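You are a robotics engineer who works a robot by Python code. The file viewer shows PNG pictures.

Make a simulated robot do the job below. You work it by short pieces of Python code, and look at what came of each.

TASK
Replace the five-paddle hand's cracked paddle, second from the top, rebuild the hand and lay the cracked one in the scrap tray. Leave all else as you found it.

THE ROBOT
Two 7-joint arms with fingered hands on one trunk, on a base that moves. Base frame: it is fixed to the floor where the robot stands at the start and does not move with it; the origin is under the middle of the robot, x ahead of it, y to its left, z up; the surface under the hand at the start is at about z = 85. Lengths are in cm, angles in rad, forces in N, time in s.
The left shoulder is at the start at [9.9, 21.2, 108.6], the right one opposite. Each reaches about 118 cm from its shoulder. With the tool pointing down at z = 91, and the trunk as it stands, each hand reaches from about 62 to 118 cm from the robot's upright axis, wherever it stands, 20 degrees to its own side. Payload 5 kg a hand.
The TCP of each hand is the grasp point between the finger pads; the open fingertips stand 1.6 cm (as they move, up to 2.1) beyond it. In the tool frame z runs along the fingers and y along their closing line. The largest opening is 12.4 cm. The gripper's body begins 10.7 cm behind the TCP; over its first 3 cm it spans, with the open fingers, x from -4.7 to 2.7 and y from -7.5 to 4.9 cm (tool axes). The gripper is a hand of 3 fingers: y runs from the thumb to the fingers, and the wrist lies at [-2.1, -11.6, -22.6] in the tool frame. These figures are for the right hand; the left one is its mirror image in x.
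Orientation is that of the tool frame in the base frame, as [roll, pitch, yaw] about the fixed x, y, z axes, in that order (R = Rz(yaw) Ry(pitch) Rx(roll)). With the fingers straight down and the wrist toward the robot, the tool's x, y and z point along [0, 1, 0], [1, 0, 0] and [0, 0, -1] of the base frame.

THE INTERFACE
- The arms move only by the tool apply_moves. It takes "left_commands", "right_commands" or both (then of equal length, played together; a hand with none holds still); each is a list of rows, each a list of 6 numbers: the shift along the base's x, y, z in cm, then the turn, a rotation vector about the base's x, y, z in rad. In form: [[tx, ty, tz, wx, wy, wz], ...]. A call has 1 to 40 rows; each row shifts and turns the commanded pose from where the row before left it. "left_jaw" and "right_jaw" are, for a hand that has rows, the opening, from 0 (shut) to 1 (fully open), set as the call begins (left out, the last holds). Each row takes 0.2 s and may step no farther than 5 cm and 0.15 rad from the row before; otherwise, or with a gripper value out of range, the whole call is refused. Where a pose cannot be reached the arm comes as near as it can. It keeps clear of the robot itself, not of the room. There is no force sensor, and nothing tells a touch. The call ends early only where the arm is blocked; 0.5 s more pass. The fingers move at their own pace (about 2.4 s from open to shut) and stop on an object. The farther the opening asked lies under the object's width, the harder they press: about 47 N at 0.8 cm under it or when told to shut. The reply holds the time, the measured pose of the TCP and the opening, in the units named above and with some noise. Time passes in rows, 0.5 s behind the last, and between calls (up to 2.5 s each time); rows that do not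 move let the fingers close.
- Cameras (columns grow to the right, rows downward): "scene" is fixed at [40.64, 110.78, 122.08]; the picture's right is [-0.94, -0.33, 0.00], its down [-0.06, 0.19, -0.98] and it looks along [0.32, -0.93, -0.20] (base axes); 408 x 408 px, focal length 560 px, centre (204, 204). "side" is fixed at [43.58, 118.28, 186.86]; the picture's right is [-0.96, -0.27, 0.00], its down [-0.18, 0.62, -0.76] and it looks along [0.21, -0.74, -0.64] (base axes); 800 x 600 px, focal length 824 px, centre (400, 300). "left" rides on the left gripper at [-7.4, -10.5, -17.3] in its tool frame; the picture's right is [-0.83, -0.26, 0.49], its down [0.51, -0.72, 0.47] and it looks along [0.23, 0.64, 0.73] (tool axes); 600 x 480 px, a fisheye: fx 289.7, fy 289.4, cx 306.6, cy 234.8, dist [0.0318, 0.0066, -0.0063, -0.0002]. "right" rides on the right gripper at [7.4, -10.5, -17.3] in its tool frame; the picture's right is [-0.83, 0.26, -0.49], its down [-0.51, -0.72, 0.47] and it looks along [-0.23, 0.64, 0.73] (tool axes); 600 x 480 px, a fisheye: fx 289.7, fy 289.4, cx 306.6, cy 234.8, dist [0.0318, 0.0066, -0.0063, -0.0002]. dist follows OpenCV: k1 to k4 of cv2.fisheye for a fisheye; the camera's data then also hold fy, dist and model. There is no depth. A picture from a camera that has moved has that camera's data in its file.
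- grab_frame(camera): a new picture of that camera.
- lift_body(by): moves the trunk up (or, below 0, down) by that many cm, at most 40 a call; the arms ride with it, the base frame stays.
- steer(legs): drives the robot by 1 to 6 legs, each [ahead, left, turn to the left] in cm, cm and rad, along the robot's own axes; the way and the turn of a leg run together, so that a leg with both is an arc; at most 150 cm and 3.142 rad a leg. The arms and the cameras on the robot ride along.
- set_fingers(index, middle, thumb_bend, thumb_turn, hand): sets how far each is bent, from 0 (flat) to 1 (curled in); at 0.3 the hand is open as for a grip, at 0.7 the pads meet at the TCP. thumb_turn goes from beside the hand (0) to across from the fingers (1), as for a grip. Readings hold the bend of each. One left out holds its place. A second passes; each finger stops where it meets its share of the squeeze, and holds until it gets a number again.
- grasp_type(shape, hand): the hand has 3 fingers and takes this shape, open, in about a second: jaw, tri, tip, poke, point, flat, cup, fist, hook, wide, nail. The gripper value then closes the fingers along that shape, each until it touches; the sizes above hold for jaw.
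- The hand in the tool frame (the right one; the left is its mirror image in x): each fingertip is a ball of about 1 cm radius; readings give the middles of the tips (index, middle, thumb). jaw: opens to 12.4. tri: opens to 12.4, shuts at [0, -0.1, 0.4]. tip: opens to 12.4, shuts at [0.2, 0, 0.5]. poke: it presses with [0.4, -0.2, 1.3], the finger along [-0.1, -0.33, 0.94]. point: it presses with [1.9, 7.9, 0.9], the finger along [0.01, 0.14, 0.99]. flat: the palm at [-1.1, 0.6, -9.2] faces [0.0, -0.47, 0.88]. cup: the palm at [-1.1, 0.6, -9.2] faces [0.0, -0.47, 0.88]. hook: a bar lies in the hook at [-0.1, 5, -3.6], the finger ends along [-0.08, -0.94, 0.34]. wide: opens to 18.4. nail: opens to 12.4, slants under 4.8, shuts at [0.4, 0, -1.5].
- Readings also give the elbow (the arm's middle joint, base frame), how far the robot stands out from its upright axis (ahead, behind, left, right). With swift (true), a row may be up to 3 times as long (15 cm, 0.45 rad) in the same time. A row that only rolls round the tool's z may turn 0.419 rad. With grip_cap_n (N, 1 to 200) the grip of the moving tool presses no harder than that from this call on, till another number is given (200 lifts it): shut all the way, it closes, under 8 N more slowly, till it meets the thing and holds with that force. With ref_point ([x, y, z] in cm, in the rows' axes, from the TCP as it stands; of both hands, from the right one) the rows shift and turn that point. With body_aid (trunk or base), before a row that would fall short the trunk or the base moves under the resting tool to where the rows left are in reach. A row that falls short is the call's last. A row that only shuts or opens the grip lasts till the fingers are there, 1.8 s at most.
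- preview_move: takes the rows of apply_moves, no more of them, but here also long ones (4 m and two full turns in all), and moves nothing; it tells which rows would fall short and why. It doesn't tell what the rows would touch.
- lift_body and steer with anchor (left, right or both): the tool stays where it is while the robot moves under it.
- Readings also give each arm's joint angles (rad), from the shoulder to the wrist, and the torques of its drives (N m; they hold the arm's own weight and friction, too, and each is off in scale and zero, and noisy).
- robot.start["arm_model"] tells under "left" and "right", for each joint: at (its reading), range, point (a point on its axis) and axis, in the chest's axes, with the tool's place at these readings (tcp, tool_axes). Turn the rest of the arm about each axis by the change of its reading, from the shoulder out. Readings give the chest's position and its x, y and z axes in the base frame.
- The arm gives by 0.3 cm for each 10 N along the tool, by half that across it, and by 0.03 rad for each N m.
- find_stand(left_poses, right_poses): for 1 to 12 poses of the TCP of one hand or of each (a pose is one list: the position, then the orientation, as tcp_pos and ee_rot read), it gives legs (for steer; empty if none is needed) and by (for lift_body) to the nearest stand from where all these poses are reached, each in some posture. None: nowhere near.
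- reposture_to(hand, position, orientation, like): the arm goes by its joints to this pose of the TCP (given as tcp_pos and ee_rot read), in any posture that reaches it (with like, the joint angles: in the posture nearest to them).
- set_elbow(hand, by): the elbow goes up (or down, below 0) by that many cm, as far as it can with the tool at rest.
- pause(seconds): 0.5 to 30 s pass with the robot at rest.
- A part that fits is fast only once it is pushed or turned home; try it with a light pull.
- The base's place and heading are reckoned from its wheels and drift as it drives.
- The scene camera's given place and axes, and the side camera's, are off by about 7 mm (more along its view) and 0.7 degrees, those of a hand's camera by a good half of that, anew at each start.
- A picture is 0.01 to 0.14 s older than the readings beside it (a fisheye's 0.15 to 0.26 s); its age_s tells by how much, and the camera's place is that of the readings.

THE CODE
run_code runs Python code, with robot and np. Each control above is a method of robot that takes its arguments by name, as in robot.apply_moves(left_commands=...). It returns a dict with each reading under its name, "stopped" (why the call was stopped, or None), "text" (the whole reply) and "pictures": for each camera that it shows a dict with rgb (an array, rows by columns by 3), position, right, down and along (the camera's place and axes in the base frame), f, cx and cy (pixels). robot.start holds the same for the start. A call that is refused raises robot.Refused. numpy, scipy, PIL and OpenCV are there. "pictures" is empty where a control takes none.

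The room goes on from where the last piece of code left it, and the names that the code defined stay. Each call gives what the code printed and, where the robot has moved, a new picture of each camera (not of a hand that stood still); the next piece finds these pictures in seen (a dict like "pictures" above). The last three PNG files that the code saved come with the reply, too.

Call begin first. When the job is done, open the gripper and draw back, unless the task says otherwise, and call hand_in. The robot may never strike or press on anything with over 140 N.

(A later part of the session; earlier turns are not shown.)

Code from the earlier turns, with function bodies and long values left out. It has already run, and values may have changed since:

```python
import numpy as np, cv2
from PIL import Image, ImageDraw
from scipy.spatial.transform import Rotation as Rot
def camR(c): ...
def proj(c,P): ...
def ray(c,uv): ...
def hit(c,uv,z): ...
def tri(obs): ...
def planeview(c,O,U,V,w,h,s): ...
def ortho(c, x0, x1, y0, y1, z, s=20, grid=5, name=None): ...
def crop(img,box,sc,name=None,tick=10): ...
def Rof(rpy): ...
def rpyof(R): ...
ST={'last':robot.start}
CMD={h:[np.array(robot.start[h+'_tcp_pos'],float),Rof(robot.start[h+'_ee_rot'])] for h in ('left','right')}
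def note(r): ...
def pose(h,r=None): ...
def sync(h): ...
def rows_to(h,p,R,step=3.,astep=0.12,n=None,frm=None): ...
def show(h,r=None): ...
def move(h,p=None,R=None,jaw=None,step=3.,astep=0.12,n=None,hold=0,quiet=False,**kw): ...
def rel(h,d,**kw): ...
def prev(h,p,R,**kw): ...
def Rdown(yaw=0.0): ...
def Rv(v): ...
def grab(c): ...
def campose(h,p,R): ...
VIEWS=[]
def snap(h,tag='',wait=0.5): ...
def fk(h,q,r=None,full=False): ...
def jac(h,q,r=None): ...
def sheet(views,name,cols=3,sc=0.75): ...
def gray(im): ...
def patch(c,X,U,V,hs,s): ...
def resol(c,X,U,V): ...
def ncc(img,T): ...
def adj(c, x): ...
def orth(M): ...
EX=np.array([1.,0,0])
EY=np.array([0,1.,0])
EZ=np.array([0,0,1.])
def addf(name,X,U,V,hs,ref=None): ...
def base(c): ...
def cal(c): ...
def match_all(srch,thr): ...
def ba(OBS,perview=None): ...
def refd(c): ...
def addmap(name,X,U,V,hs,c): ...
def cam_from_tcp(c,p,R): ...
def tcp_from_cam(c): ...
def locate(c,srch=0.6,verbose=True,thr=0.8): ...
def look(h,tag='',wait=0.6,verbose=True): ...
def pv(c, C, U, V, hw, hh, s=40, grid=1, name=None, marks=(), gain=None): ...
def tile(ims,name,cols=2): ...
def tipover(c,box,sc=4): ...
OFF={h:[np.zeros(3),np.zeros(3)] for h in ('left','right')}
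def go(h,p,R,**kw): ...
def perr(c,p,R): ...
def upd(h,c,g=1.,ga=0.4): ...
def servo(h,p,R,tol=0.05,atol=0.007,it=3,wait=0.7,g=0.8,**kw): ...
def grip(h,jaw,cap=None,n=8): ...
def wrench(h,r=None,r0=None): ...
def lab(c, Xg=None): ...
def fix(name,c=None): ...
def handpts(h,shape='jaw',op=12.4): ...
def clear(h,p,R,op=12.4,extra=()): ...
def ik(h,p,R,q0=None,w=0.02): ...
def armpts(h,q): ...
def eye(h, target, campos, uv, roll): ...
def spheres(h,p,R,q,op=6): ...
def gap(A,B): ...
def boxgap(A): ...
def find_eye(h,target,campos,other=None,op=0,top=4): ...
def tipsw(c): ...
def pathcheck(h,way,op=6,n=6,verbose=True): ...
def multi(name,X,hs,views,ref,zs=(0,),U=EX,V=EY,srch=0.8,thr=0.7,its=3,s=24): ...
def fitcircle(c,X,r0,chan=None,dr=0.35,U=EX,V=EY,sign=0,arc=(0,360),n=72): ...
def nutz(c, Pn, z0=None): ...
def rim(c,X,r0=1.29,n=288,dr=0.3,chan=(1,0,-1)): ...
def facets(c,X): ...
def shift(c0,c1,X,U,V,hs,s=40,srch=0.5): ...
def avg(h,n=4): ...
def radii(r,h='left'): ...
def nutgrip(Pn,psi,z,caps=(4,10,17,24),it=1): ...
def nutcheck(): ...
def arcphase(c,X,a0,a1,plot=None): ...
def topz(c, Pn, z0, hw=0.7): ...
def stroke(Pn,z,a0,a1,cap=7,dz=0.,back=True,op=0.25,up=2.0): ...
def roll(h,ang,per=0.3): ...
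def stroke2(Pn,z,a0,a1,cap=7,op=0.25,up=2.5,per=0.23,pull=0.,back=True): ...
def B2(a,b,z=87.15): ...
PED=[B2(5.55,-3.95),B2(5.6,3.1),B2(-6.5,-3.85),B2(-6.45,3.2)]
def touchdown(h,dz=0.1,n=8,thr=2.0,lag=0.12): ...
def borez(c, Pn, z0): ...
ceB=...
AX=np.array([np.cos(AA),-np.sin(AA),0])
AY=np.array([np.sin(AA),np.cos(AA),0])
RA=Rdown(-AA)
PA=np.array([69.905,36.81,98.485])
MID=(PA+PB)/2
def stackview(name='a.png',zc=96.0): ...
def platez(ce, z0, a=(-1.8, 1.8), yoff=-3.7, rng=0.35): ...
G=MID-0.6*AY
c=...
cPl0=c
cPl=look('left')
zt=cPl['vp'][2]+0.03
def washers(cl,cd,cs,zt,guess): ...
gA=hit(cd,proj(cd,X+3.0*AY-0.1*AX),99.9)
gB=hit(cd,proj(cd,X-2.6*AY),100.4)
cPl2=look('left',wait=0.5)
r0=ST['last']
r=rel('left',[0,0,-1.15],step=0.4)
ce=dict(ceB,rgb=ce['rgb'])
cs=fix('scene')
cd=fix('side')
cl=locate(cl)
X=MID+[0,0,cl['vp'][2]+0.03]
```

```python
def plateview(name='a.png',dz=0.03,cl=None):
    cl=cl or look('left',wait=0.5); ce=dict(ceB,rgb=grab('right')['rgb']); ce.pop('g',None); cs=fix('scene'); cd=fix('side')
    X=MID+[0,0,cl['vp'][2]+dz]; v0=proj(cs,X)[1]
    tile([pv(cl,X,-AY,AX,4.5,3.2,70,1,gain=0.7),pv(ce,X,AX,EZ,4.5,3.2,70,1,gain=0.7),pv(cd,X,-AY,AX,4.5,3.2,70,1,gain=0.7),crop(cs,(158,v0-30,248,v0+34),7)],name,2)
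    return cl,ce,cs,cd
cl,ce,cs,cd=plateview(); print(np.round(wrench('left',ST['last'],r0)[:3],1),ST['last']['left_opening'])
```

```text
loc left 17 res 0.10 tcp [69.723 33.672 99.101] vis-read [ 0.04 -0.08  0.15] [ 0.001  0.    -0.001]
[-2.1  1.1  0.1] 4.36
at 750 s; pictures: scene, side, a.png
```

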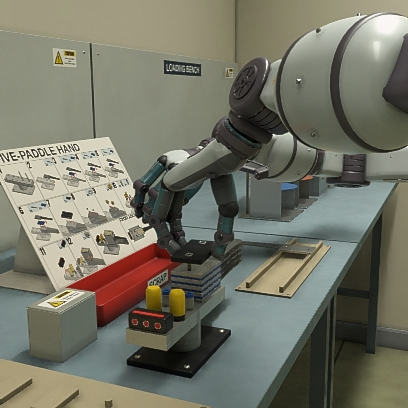

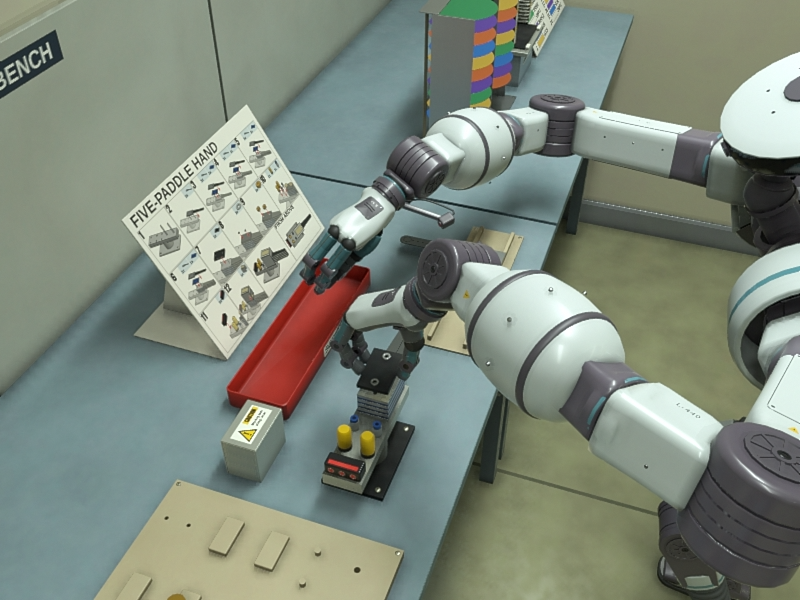

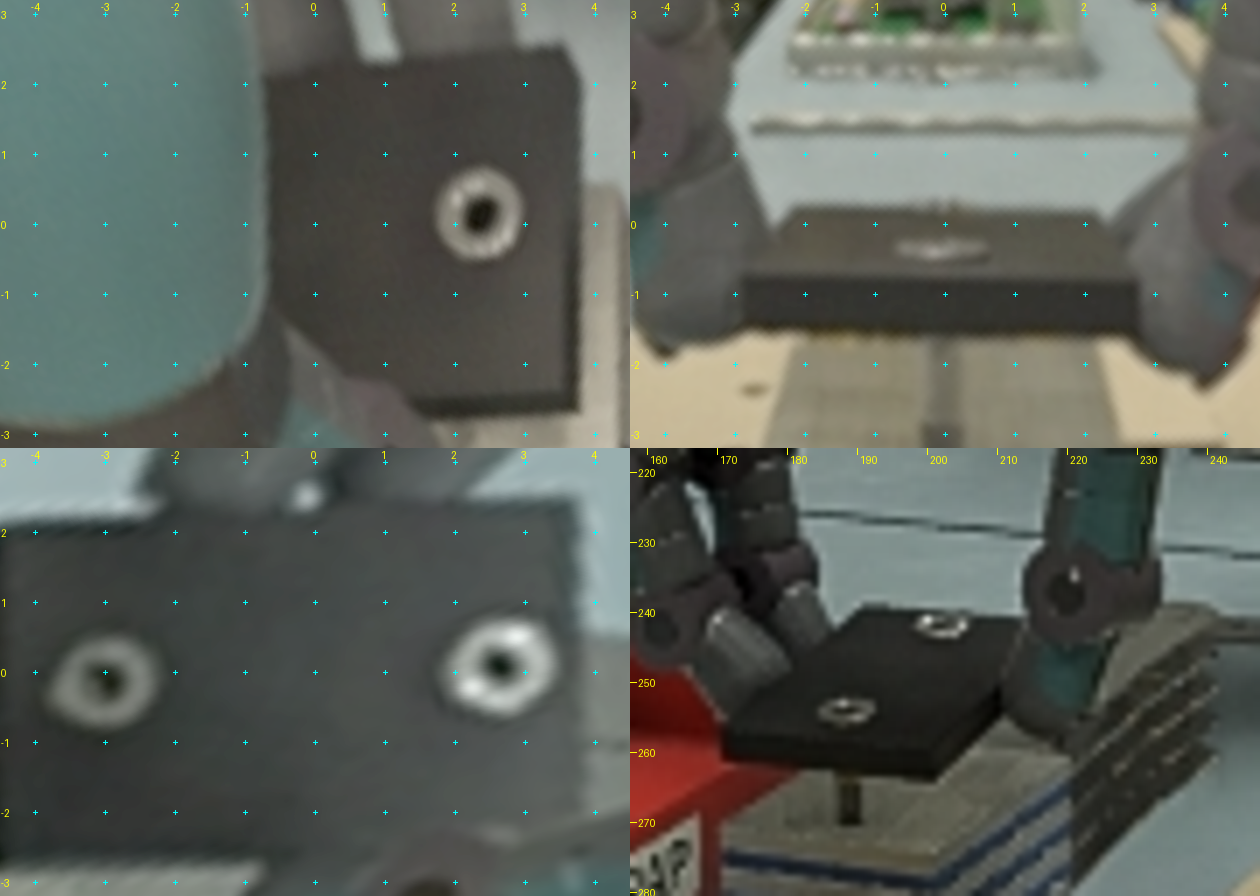

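```python
def swing(h,pivot,w,**kw):
    p=CMD[h][0]+OFF[h][0]; Rw=Rv(w); p2=np.asarray(pivot)+Rw@(p-pivot)
    return move(h,p2-OFF[h][0],Rw@CMD[h][1],**kw)
r=swing('left',np.r_[PA[:2],98.3],AX*0.11,astep=0.03); print(np.round(wrench('left',r,r0)[:3],1))
cl,ce,cs,cd=plateview()
```

```text
left t 751.2 pos [69.78 33.55 98.65] rpy [3.141, -0.109, 1.504] open 4.36 err [ 0.32 -0.16 -0.13] [ 0.004 -0.001  0.009]
[-4.7  3.   0.7]
loc left 14 res 0.10 tcp [69.735 33.632 98.756] vis-read [-0.04  0.05  0.09] [ 0.    -0.001 -0.001]
at 752 s; pictures: scene, left, side, a.png
```

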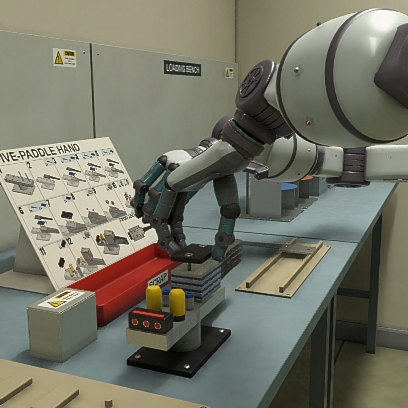

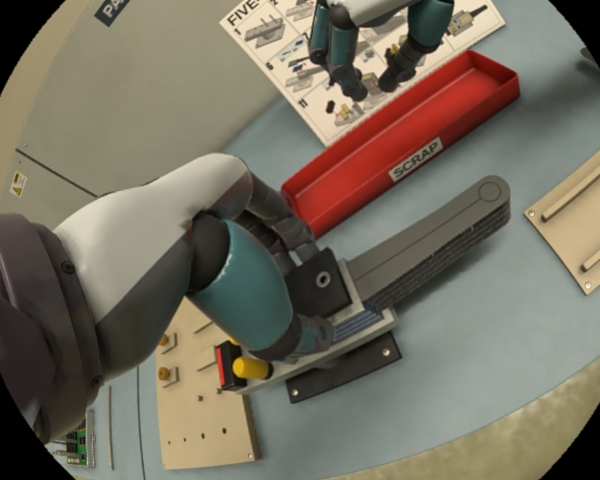

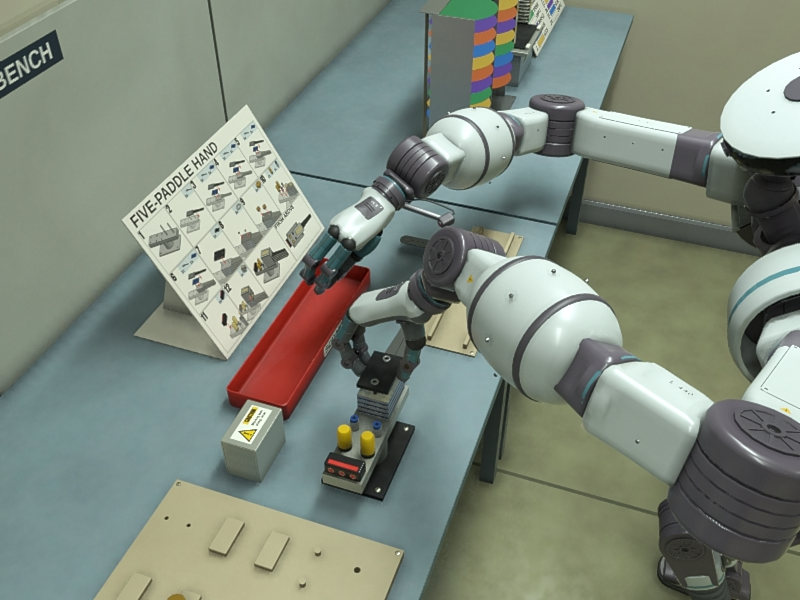

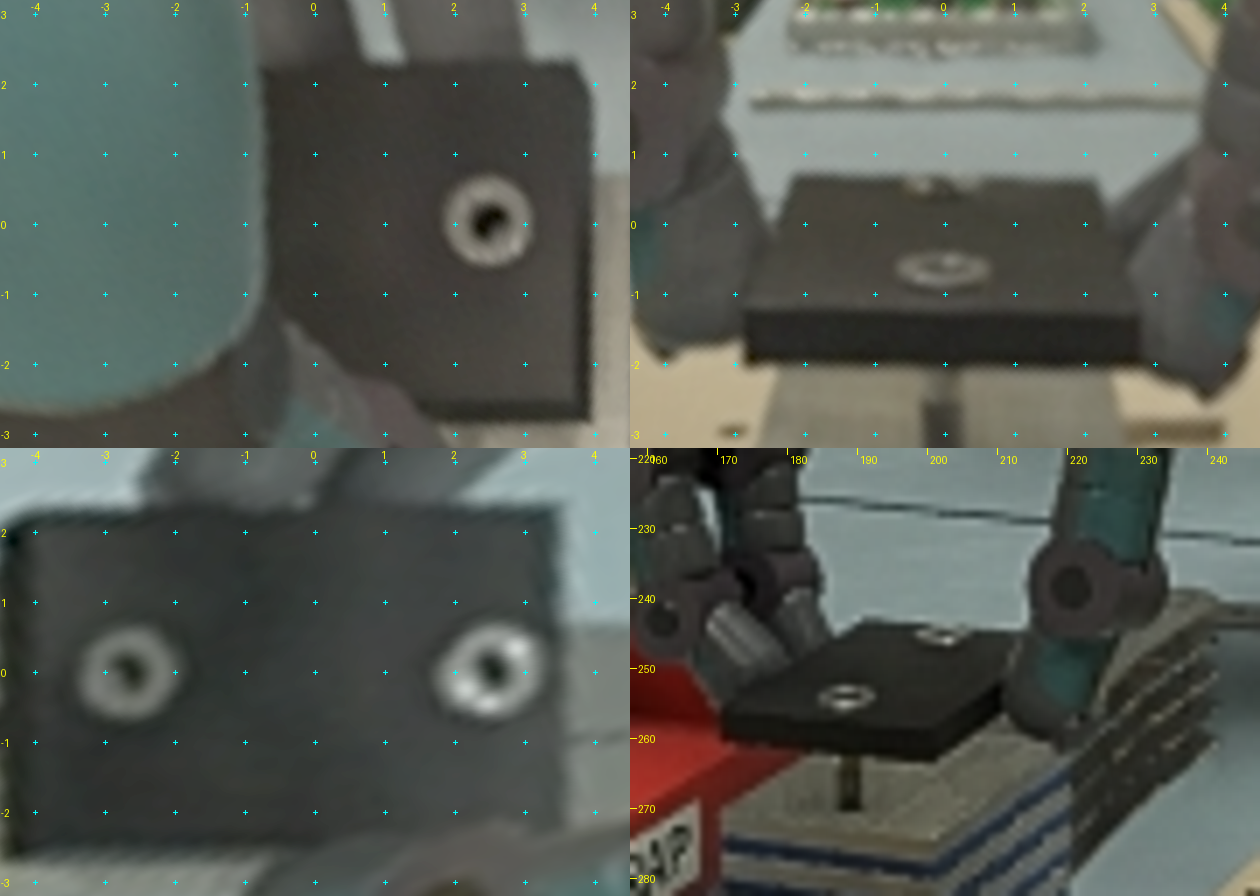

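```python
r0=ST['last']
r=rel('left',[0,0,-0.8],step=0.2); print(np.round(wrench('left',r,r0)[:3],1))
cl,ce,cs,cd=plateview('a.png',-0.05)
```

```text
left t 752.8 pos [69.77 33.72 98.14] rpy [3.139, -0.111, 1.506] open 4.36 err [0.31 0.01 0.16] [ 0.006 -0.003  0.01 ]
[-3.6 -1.  -3.5]
loc left 14 res 0.14 tcp [69.717 33.621 98.065] vis-read [-0.04 -0.1  -0.07] [-0.001  0.001 -0.003]
at 753 s; pictures: scene, left, side, a.png
```

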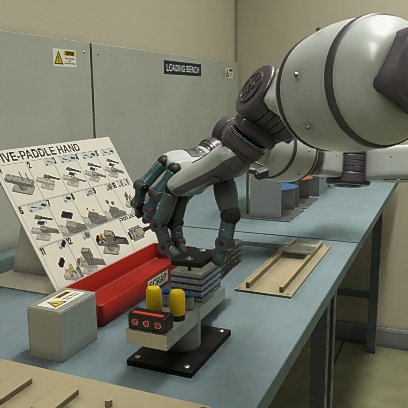

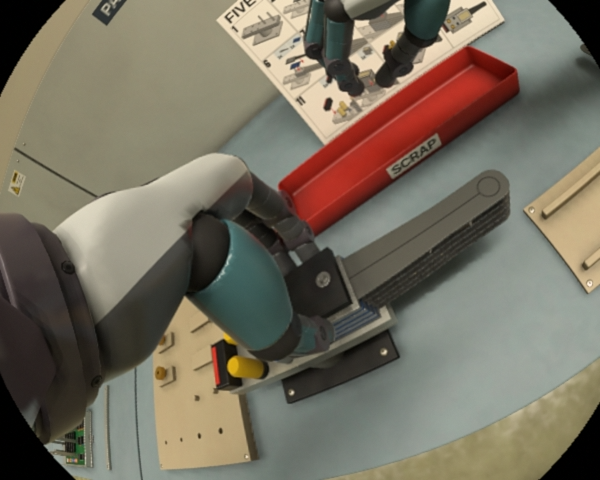

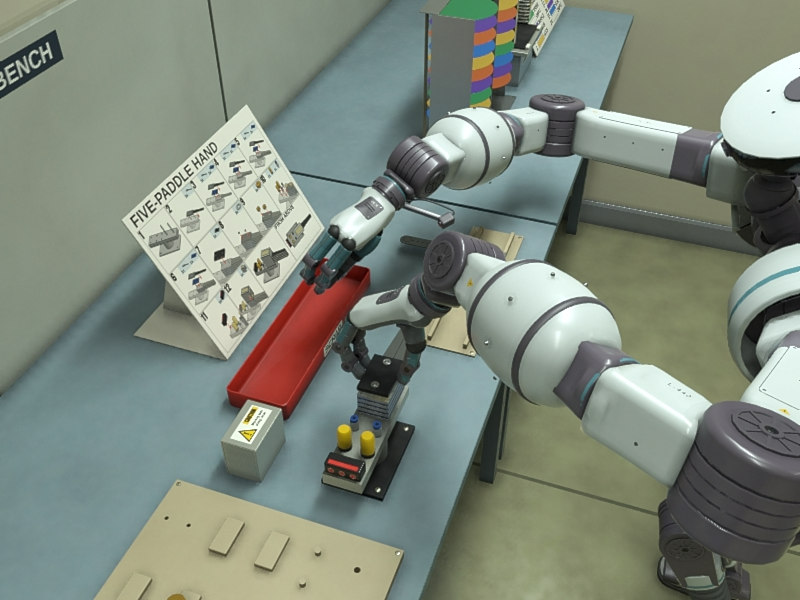

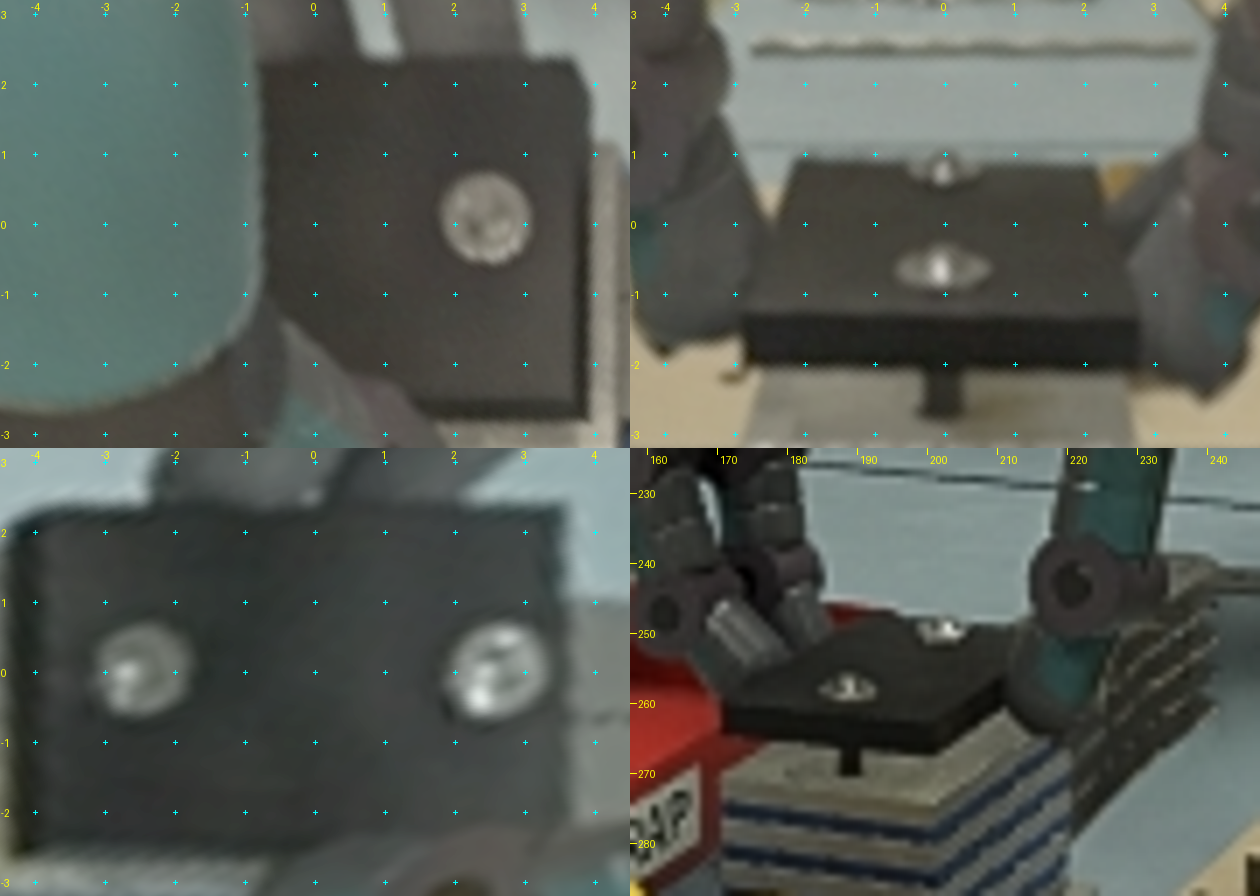

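```python
r=rel('left',[0,0,-0.85],step=0.2); print(np.round(wrench('left',r,r0)[:3],1))
for j in (0.40,0.47): r=grip('left',j,None,3)
r=go('left',MID+[0,0,99.5],RA,step=1.0,quiet=True)
def edgefit(c,O,U,V,us,v0,dv=0.35,sign=0,chan=None):
    # edge along U, crossing V near v0; returns offset at u=0 and slope
    g=gray(c['rgb']) if chan is None else c['rgb'].astype(np.float32)@np.array(chan,np.float32)
    us=np.asarray(us,float); vs=np.linspace(v0-dv,v0+dv,61)
    uv=proj(c,np.asarray(O)+us[:,None,None]*U+vs[None,:,None]*V).astype(np.float32); pr=cv2.remap(g,uv[...,0],uv[...,1],cv2.INTER_CUBIC)
    d=np.diff(pr,axis=1); d=np.abs(d) if sign==0 else np.maximum(d*sign,0); d=np.maximum(d-0.5*d.max(1,keepdims=True),0)+1e-9
    e=(d*(vs[1:]+vs[:-1])/2).sum(1)/d.sum(1); A=np.c_[np.ones_like(us),us]; w=np.ones_like(us)
    for k in range(6):
        x=np.linalg.lstsq(A*w[:,None],e*w,rcond=None)[0]; rr=e-A@x; w=1/np.sqrt(1+(rr/0.02)**2)
    return x[0],x[1],np.median(np.abs(rr))
i0=[i for i,v in enumerate(VIEWS) if v is cPl0][0]
ims=[]
for v in VIEWS[i0-3:i0+4]:
    if v['h']!='left': continue
    X=MID+[0,0,v['vp'][2]]
    print(np.round(v['vp'],2),np.round(edgefit(v,X,-AY,AX,np.linspace(-0.3,3,25),2.4,0.3,1),3),fitcircle(v,X-2.45*AY+0.1*AX,0.62,dr=0.3,sign=-1)[0]-X)
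    ims.append(pv(v,X-1.5*AY,-AY,AX,2.8,3.2,45,1,gain=0.6))
tile(ims,'a.png',6)
```

```text
left t 754.5 pos [69.66 33.58 97.17] rpy [3.138, -0.11, 1.505] open 4.36 err [ 0.2  -0.13  0.04] [ 0.005 -0.004  0.009]
[-3.8 -0.4 -3. ]
grip left open 4.9 tips [[-1.25, 3.37, 0.51], [1.21, 3.5, 0.55], [-0.03, -3.61, 0.39]] bend [0.54, 0.54, 0.54, 1.0] pos [69.64, 33.58, 97.12]
grip left open 5.75 tips [[-1.28, 3.87, 0.47], [1.22, 3.86, 0.51], [0.0, -4.03, 0.42]] bend [0.51, 0.51, 0.51, 1.0] pos [69.65, 33.58, 97.13]
[69.68 33.67 98.03] [ 2.472 -0.001  0.012] [-0.09  -2.445  0.   ]
[69.7  33.65 98.44] [2.474 0.006 0.012] [-0.071 -2.448  0.   ]
[69.75 33.67 98.85] [ 2.516 -0.003  0.012] [-0.091 -2.499  0.   ]
[69.69 33.68 99.29] [2.311 0.038 0.025] [-0.149 -2.405  0.   ]
[ 69.71  33.68 100.23] [2.337 0.076 0.018] [-0.029 -2.355  0.   ]
[ 69.71  33.68 100.22] [2.318 0.092 0.019] [-0.002 -2.344  0.   ]
at 758 s; pictures: scene, left, side, a.png
```

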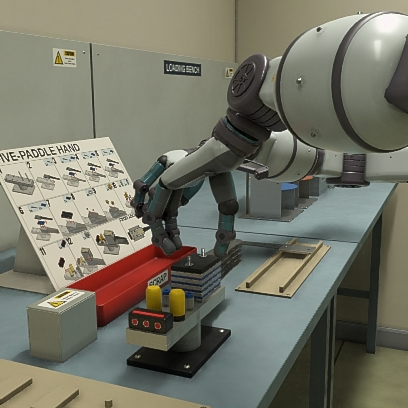

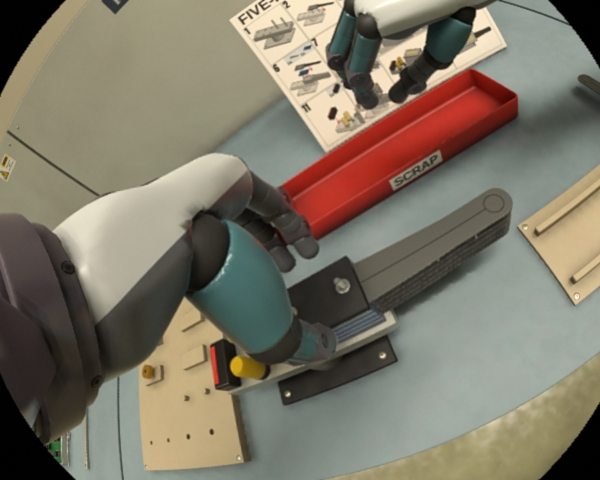

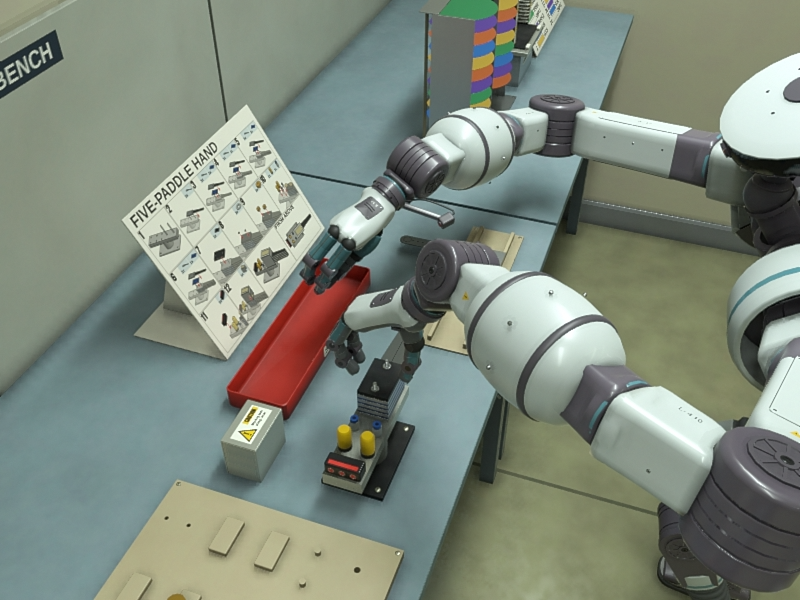

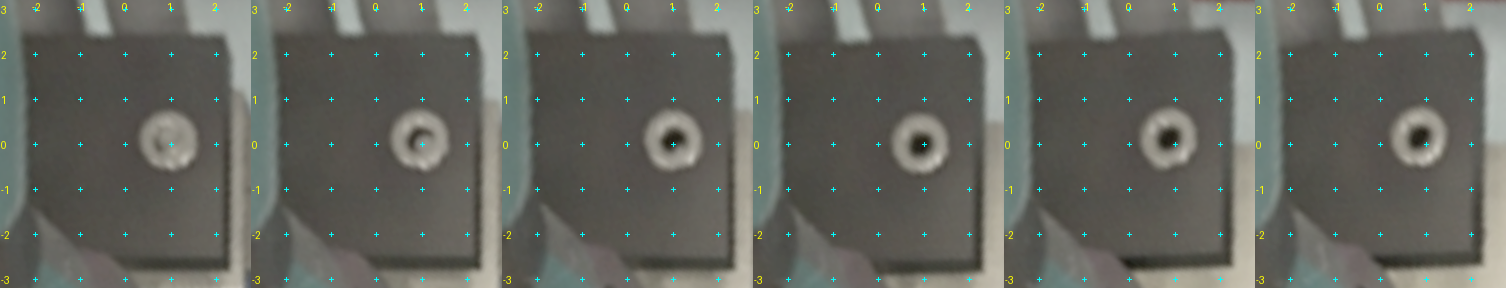

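```python
def pinch(h,w=4.95,cap=5,steps=(0.25,-0.1,-0.45),n=4):
    for d in steps:
        r=note(robot.apply_moves(**{h+'_commands':[[0]*6]*n,h+'_jaw':(w+d)/12.4},grip_cap_n=cap))
    print('pinch',r[h+'_opening'],r[h+'_fingertips'],r[h+'_tcp_pos']); return r
def inhand(c,zoff=0.):
    X=c['vp']+[0,0,zoff]
    return np.round(edgefit(c,X,-AY,AX,np.linspace(-0.3,3,25),2.4,0.3,1),3),np.round(fitcircle(c,X-2.45*AY+0.1*AX,0.62,dr=0.3,sign=-1)[0]-X,3)
c=servo('left',MID+[0,0,97.12],RA,it=2,step=0.8,atol=0.005)
r00=ST['last']
r=pinch('left')
r=rel('left',[0,0,0.9],step=0.15,quiet=True)
c=look('left',wait=0.5); print(inhand(c))
r=grip('left',4.1/12.4,11,4)
c=look('left',wait=0.5); print(inhand(c))
r=rel('left',[0,0,1.4],step=0.2,quiet=True)
for k in range(3):
    c=look('left',wait=0.7); print(inhand(c),ST['last']['left_opening'])
cl,ce,cs,cd=plateview('a.png',-0.05,c)
```

```text
servo left n 16 err [0.031 0.027 0.066] [ 0.002 -0.    -0.   ] read-vis [-0.08  0.12 -0.03]
 servo left n 16 err [0.026 0.026 0.061] [ 0.002 -0.    -0.   ] read-vis [-0.07  0.12 -0.02]
 servo left n 16 err [-0.065 -0.012 -0.032] [ 0.002 -0.     0.   ] read-vis [-0.08  0.08  0.07]
pinch 4.61 [[-1.28, 3.18, 0.46], [1.11, 3.19, 0.54], [-0.03, -3.27, 0.28]] [69.62, 34.34, 97.14]
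loc left 16 res 0.09 tcp [69.721 34.255 97.917] vis-read [-0.03 -0.07 -0.01] [ 0.001 -0.    -0.001]
(array([ 2.477, -0.005,  0.014]), array([-0.073, -2.459,  0.   ]))
grip left open 4.46 tips [[-1.19, 3.1, 0.43], [1.2, 3.1, 0.42], [0.07, -3.17, 0.35]] bend [0.57, 0.57, 0.55, 1.0] pos [69.75, 34.33, 97.93]
loc left 16 res 0.09 tcp [69.721 34.253 97.911] vis-read [-0.03 -0.08 -0.02] [ 0.001 -0.    -0.001]
(array([ 2.515, -0.011,  0.021]), array([-0.059, -2.46 ,  0.   ]))
loc left 17 res 0.11 tcp [69.763 34.185 99.322] vis-read [ 0.01 -0.08  0.08] [ 0.001 -0.001 -0.001]
(array([ 2.504, -0.004,  0.023]), array([-0.065, -2.463,  0.   ])) 4.46
loc left 17 res 0.12 tcp [69.762 34.185 99.322] vis-read [ 0.01 -0.08  0.08] [ 0.001 -0.001 -0.001]
(array([ 2.518, -0.01 ,  0.028]), array([-0.064, -2.464,  0.   ])) 4.46
loc left 17 res 0.12 tcp [69.763 34.186 99.324] vis-read [ 0.01 -0.07  0.08] [ 0.001 -0.001 -0.001]
(array([ 2.518, -0.012,  0.028]), array([-0.065, -2.463,  0.   ])) 4.42
at 772 s; pictures: scene, left, side, a.png
```

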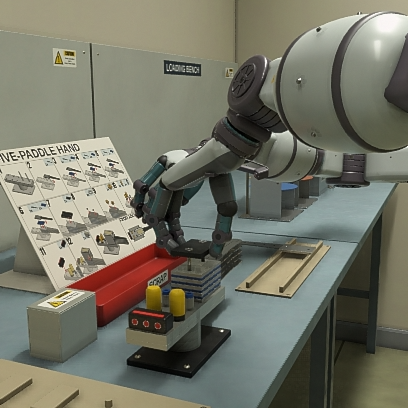

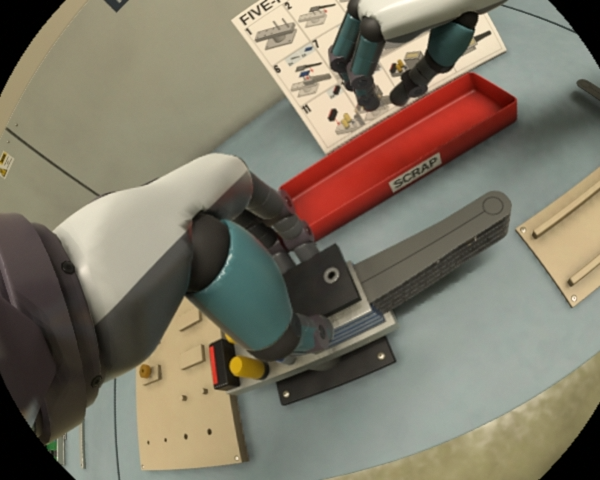

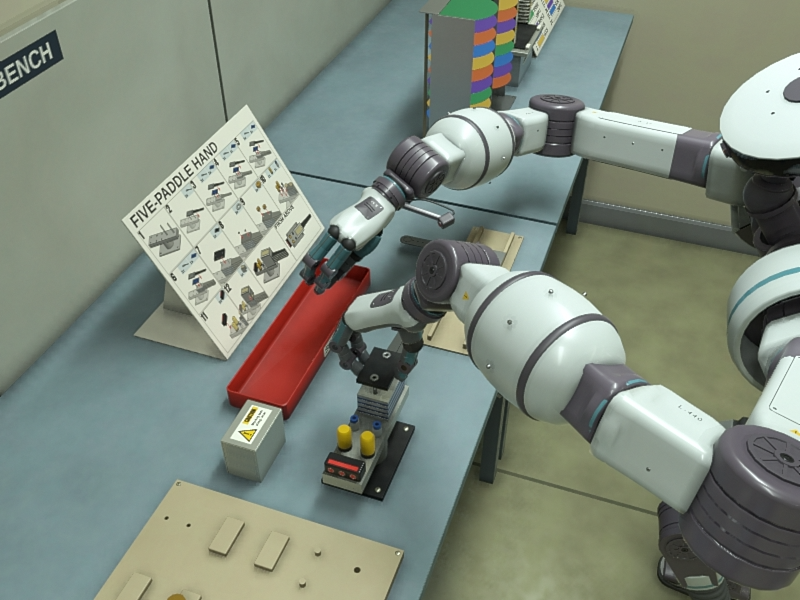

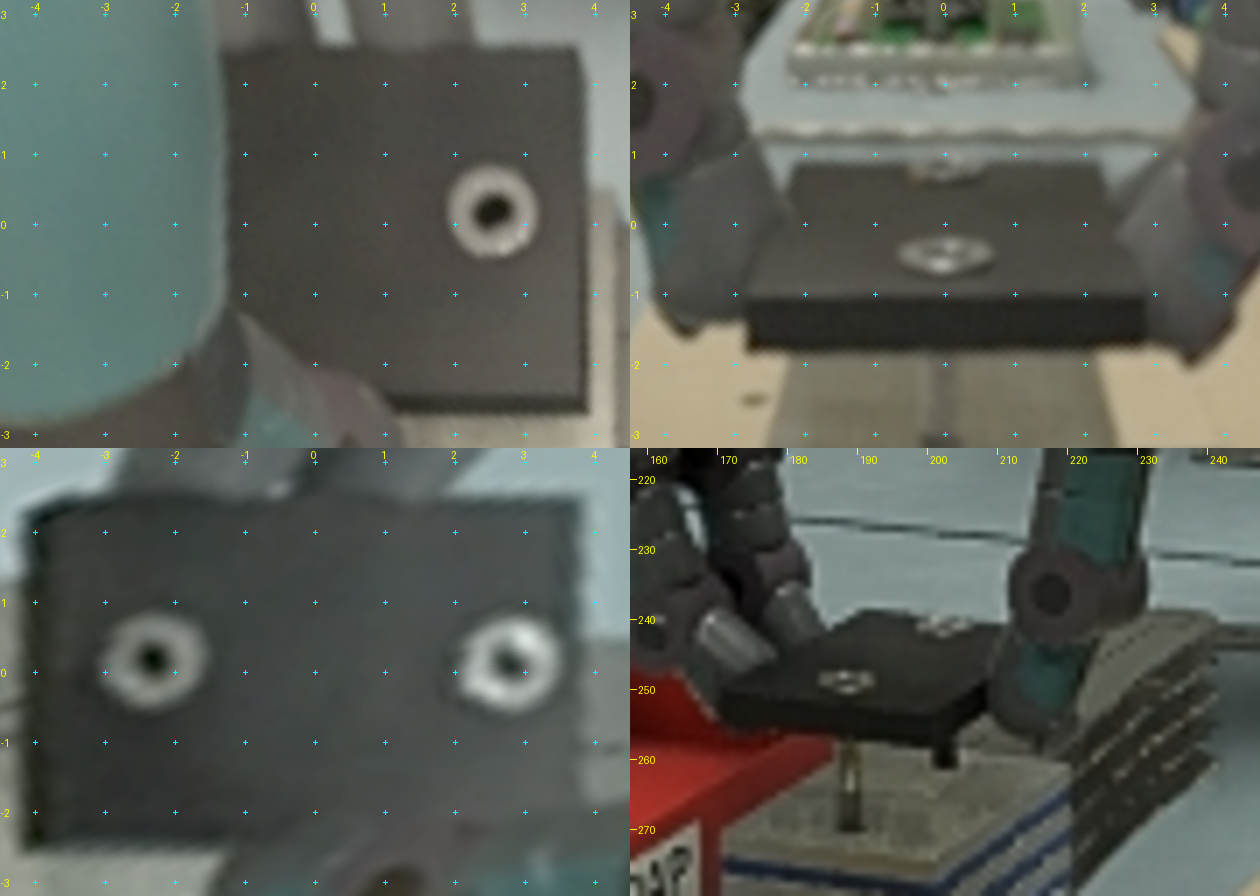

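```python
cPlRef=cl
def glide(h,p,R=None,vmax=2.0,ramp=3):
    # straight move with soft start and stop
    R=CMD[h][1] if R is None else Rv(-OFF[h][1])@R
    p=np.asarray(p,float)-OFF[h][0]; d=p-CMD[h][0]; w=Rot.from_matrix(R@CMD[h][1].T).as_rotvec()
    n=int(np.ceil(max(np.linalg.norm(d)/vmax,np.linalg.norm(w)/0.09)))+ramp; n=min(n,40)
    wt=np.minimum(np.minimum(np.arange(1,n+1),np.arange(n,0,-1)),ramp+1.); wt/=wt.sum()
    r=note(robot.apply_moves(**{h+'_commands':[[float(x) for x in np.r_[d,w]*k] for k in wt]}))
    CMD[h]=[p,R]
    if r.get('stopped'): print(r['text'][:500]); sync(h); raise RuntimeError('stopped')
    return r
r=glide('left',MID+[0,0,102.5],RA,1.0)
r=glide('left',[PED[1][0],PED[1][1],99],RA,2.0)
c=look('left'); print(inhand(c))
r=glide('left',[PED[1][0],PED[1][1],89.2],RA,1.5)
c=servo('left',[PED[1][0],PED[1][1],88.55],RA,it=1,step=0.3); print(inhand(c))
c=touchdown('left',0.1,8); print(inhand(c))
crop(c,(250,220,400,360),5,'a.png')
```

```text
loc left 7 res 0.07 tcp [84.696 60.194 98.898] vis-read [ 0.04 -0.02  0.03] [ 0.     0.001 -0.001]
(array([ 2.3  , -0.015,  0.108]), array([-0.071, -2.458,  0.   ]))
 servo left n 1 err [-0.047 -0.041 -0.021] [-0.     0.002 -0.001] read-vis [ 0.01  0.07 -0.04]
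(array([ 2.221, -0.012,  0.069]), array([-0.237, -2.284,  0.   ]))
  down [84.64 60.2  88.48] lag 0.05 [ 1.2 -0.4 -0.3]
  down [84.72 60.13 88.27] lag -0.06 [-0.4 -0.5 -0.1]
  down [84.68 60.17 88.22] lag -0.01 [-0.9 -0.7 -2.5]
  down [84.69 60.11 88.26] lag 0.13 [ 1.3  1.8 -5.2]
(array([ 2.304, -0.022,  0.088]), array([-0.157, -2.186,  0.   ]))
at 788 s; pictures: scene, left, side, a.png
```

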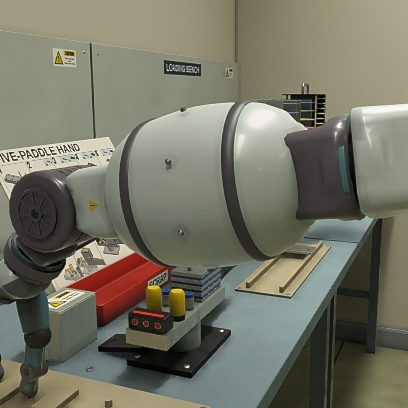

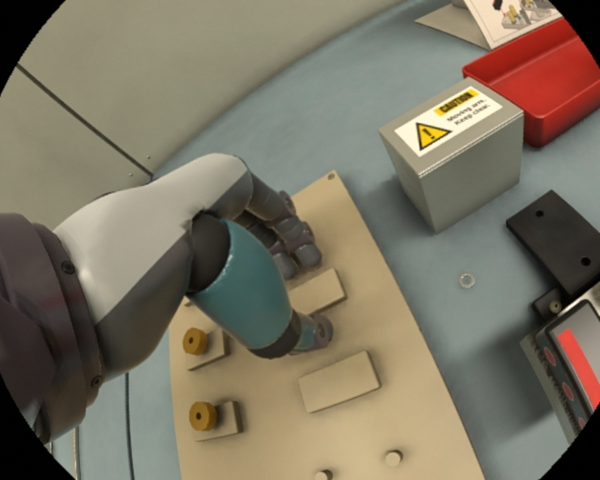

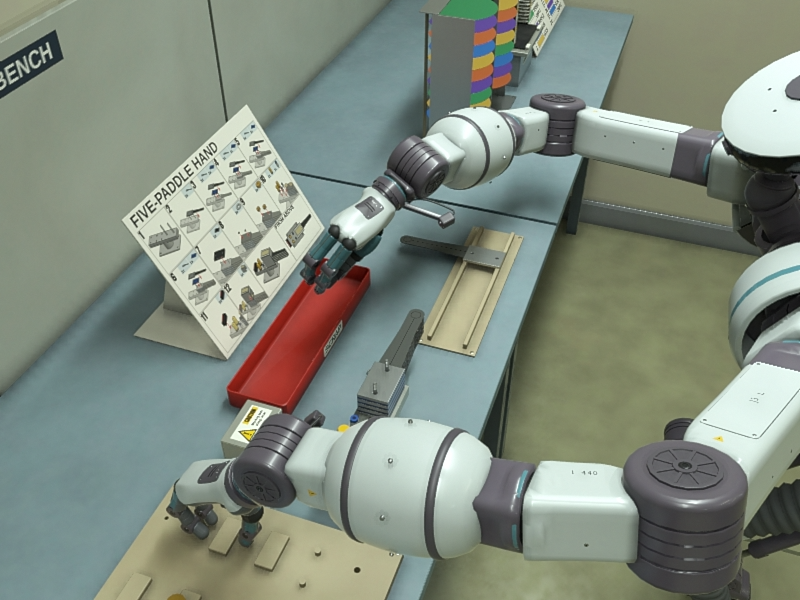

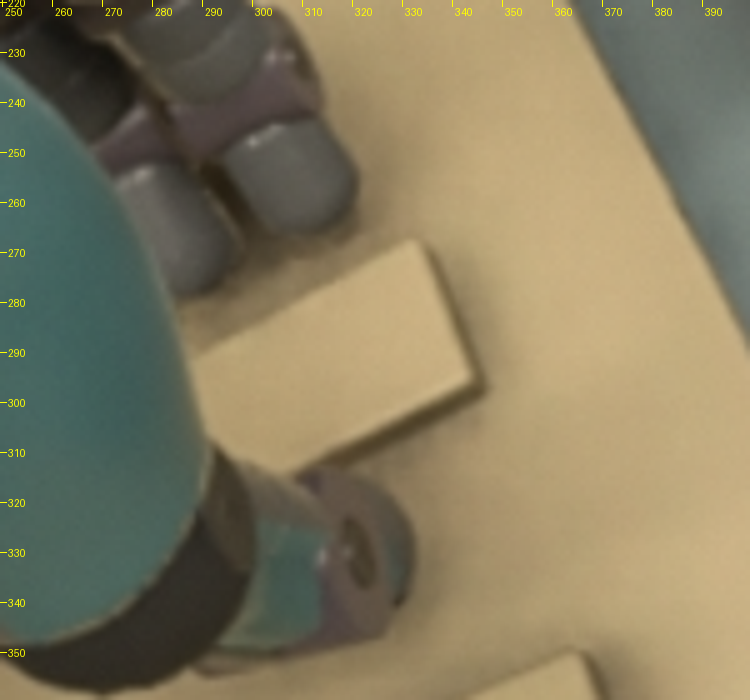

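```python
print(ST['last']['left_opening'],ST['last']['left_fingertips'])
r=rel('left',[0,0,9],step=1.5,quiet=True)
r=go('left',[88,56,101],RA,quiet=True)
c1_=look('left')
r=go('left',[84,52,104],Rdown(-0.7),quiet=True)
c2_=look('left'); ce=look('right')
ortho(c1_,64,94,28,60,85.2,32,2,'a.png'); ortho(c2_,64,94,28,60,85.2,32,2,'b.png')
Image.fromarray(ce['rgb']).resize((1200,960),Image.BICUBIC).save('c.png')
```

```text
4.12 [[-1.26, 2.95, 0.52], [1.15, 3.0, 0.41], [0.01, -3.07, 0.43]]
loc left 8 res 0.07 tcp [ 87.95   56.031 100.861] vis-read [0.08 0.06 0.07] [-0.001 -0.001 -0.002]
loc left 19 res 0.08 tcp [ 83.933  52.054 103.8  ] vis-read [ 0.06 -0.14  0.08] [-0.    -0.001  0.   ]
loc right 7 res 0.11 tcp [84.732 17.724 99.425] vis-read [ 0.04 -0.09 -0.15] [-0.001  0.     0.004]
at 796 s; pictures: scene, left, side, a.png, b.png, c.png
```

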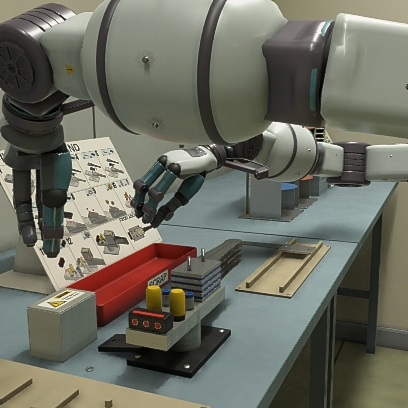

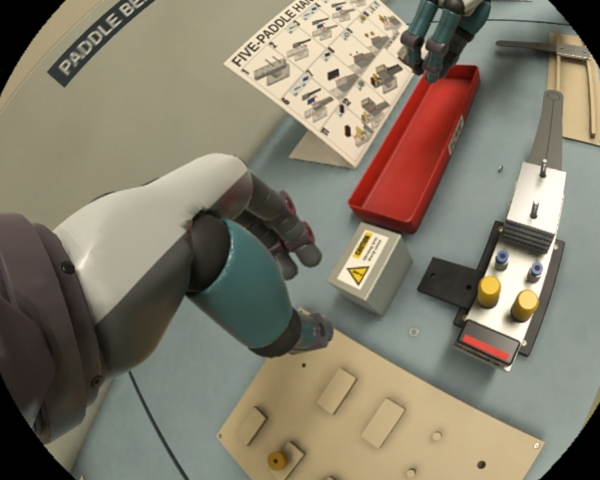

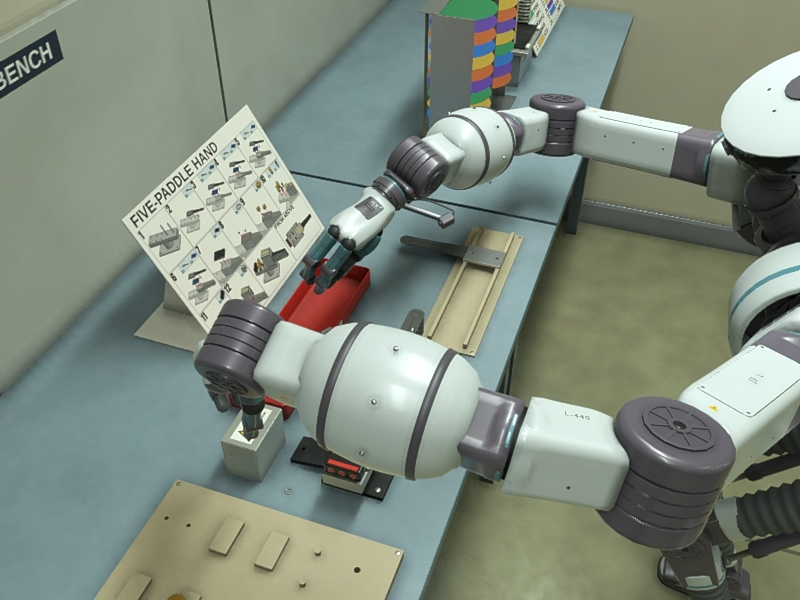

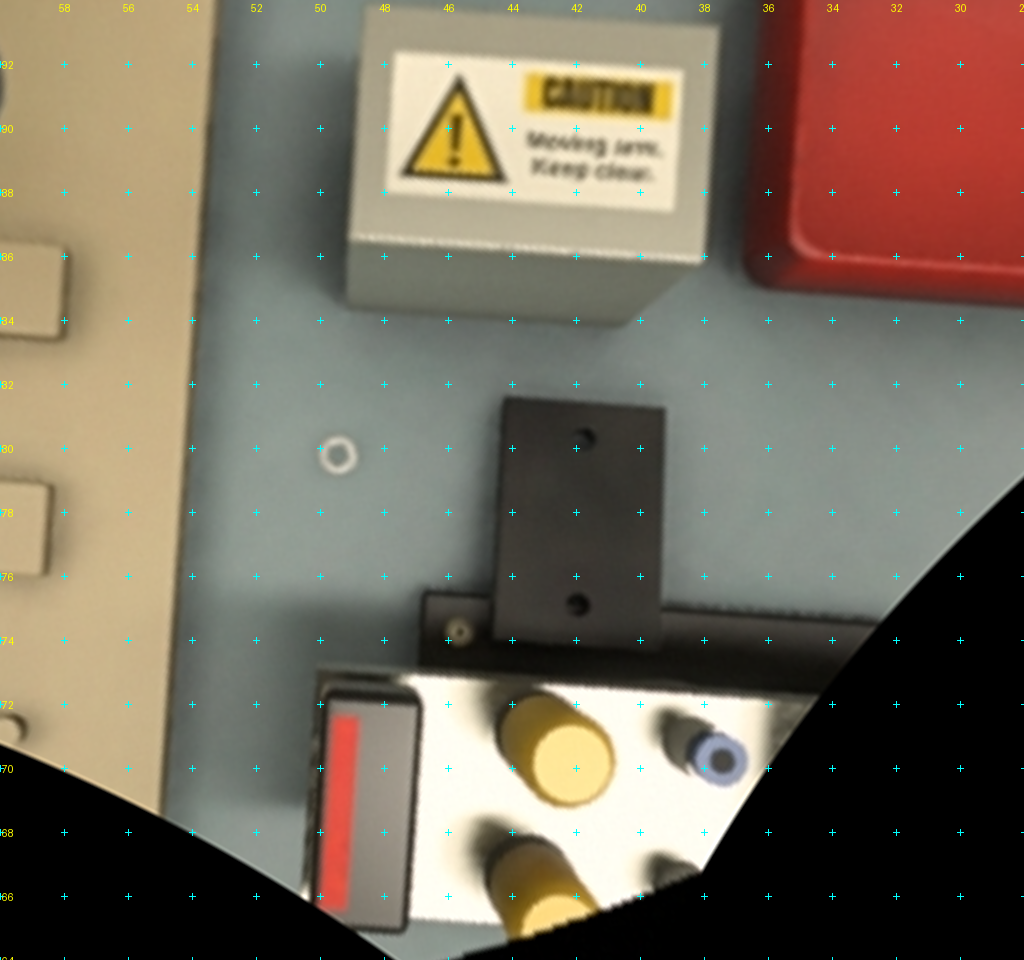

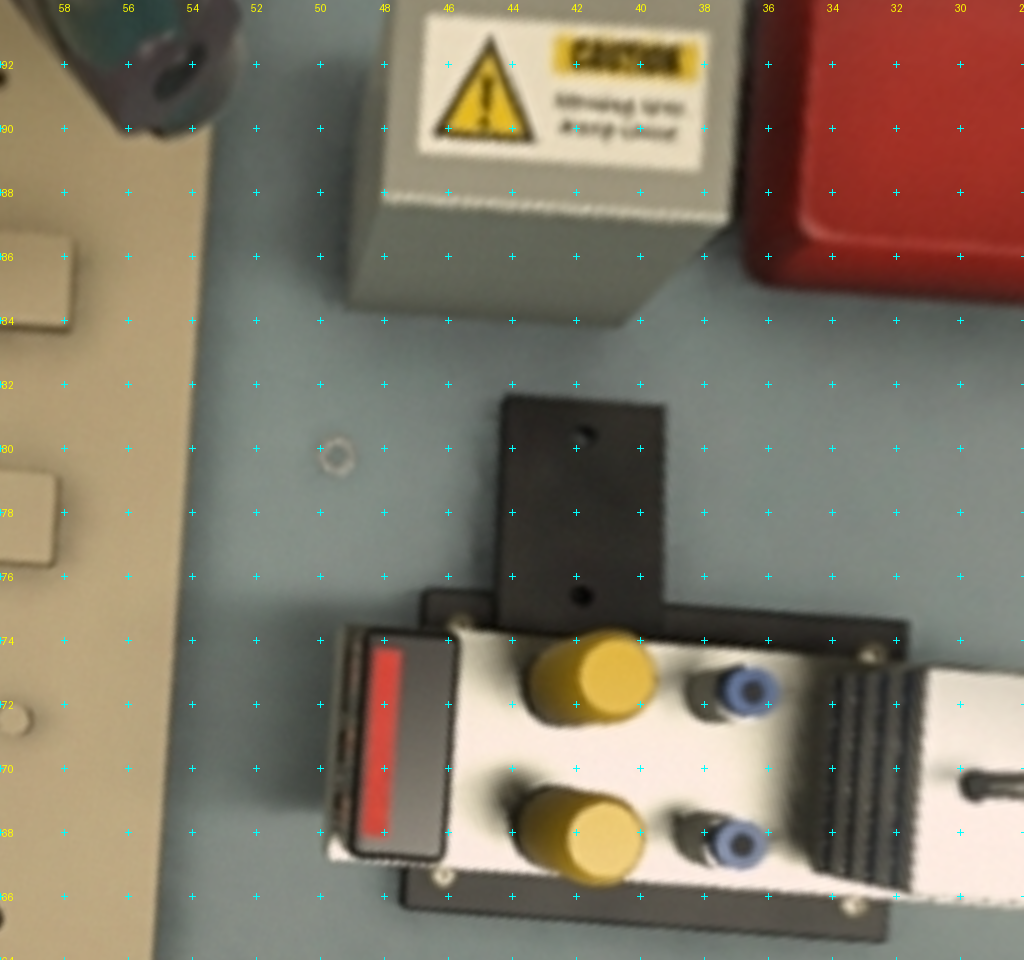

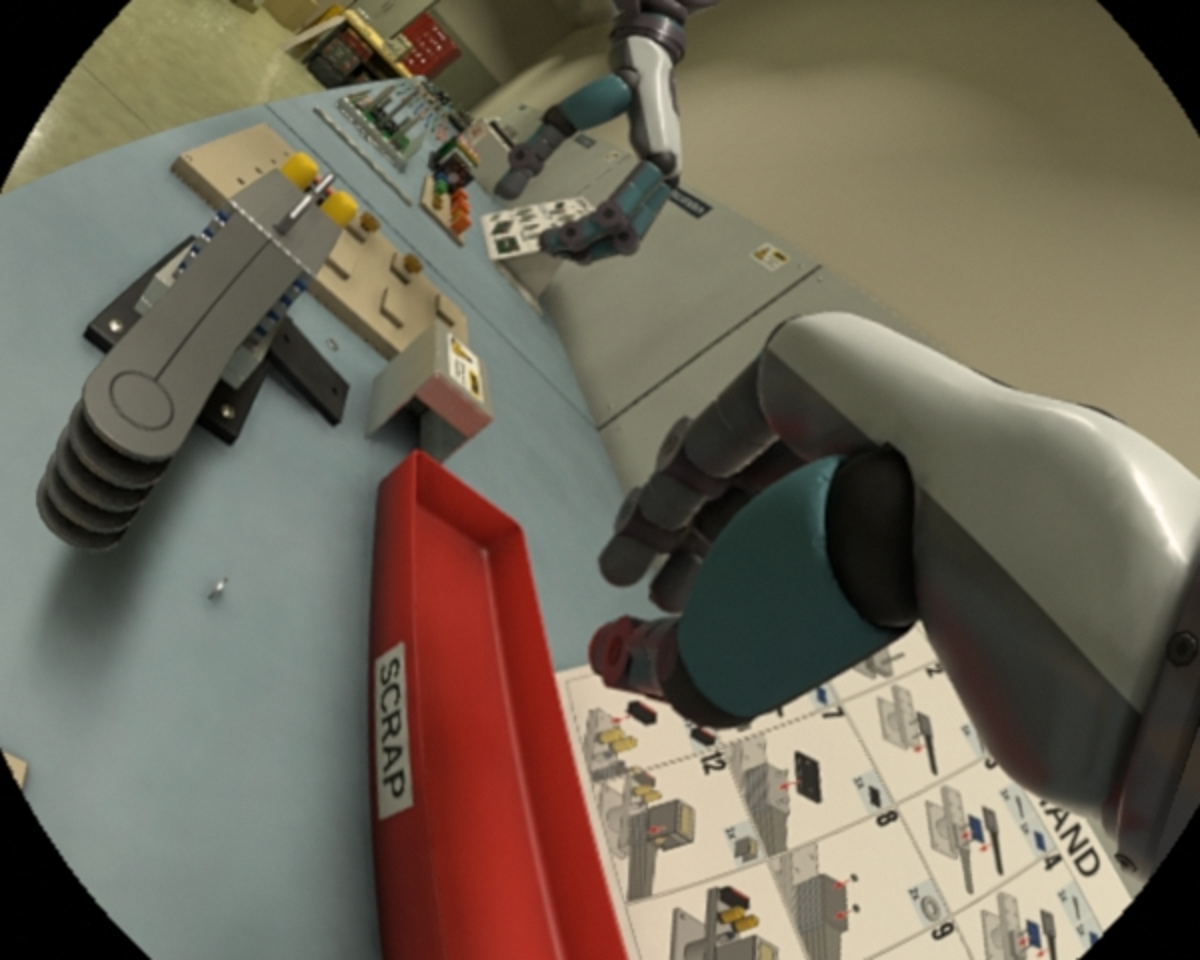

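```python
print(tri([(ce,(109,294)),(c2_,(501,169))]))
W2=tri([(ce,(109,294)),(c2_,(501,169))])[0]
cd=fix('side'); cs=fix('scene')
tile([crop(ce,(94,279,124,309),14),crop(c2_,(486,154,516,184),14),pv(c1_,[79.8,49.5,85.1],-EY,EX,1.5,1.5,140,0.5)],'a.png',3)
print(fitcircle(c1_,[79.8,49.45,85.1],0.6,dr=0.2,sign=-1),fitcircle(c1_,[79.8,49.45,85.1],0.3,dr=0.15,sign=1))
print(fitcircle(c2_,[79.8,49.45,85.1],0.6,dr=0.2,sign=-1))
```

```text
(array([75.44 , 22.782, 85.532]), [array([-1. , -0.4]), array([-0.5, -0.3])])
(array([79.795, 49.441, 85.1  ]), np.float64(0.5706689875439538), np.float64(0.007867901706943736)) (array([79.796, 49.447, 85.1  ]), np.float64(0.3312137823853559), np.float64(0.007487094175223946))
(array([79.756, 49.445, 85.1  ]), np.float64(0.5620659053071843), np.float64(0.01814571225152406))
at 796 s; pictures: a.png
```

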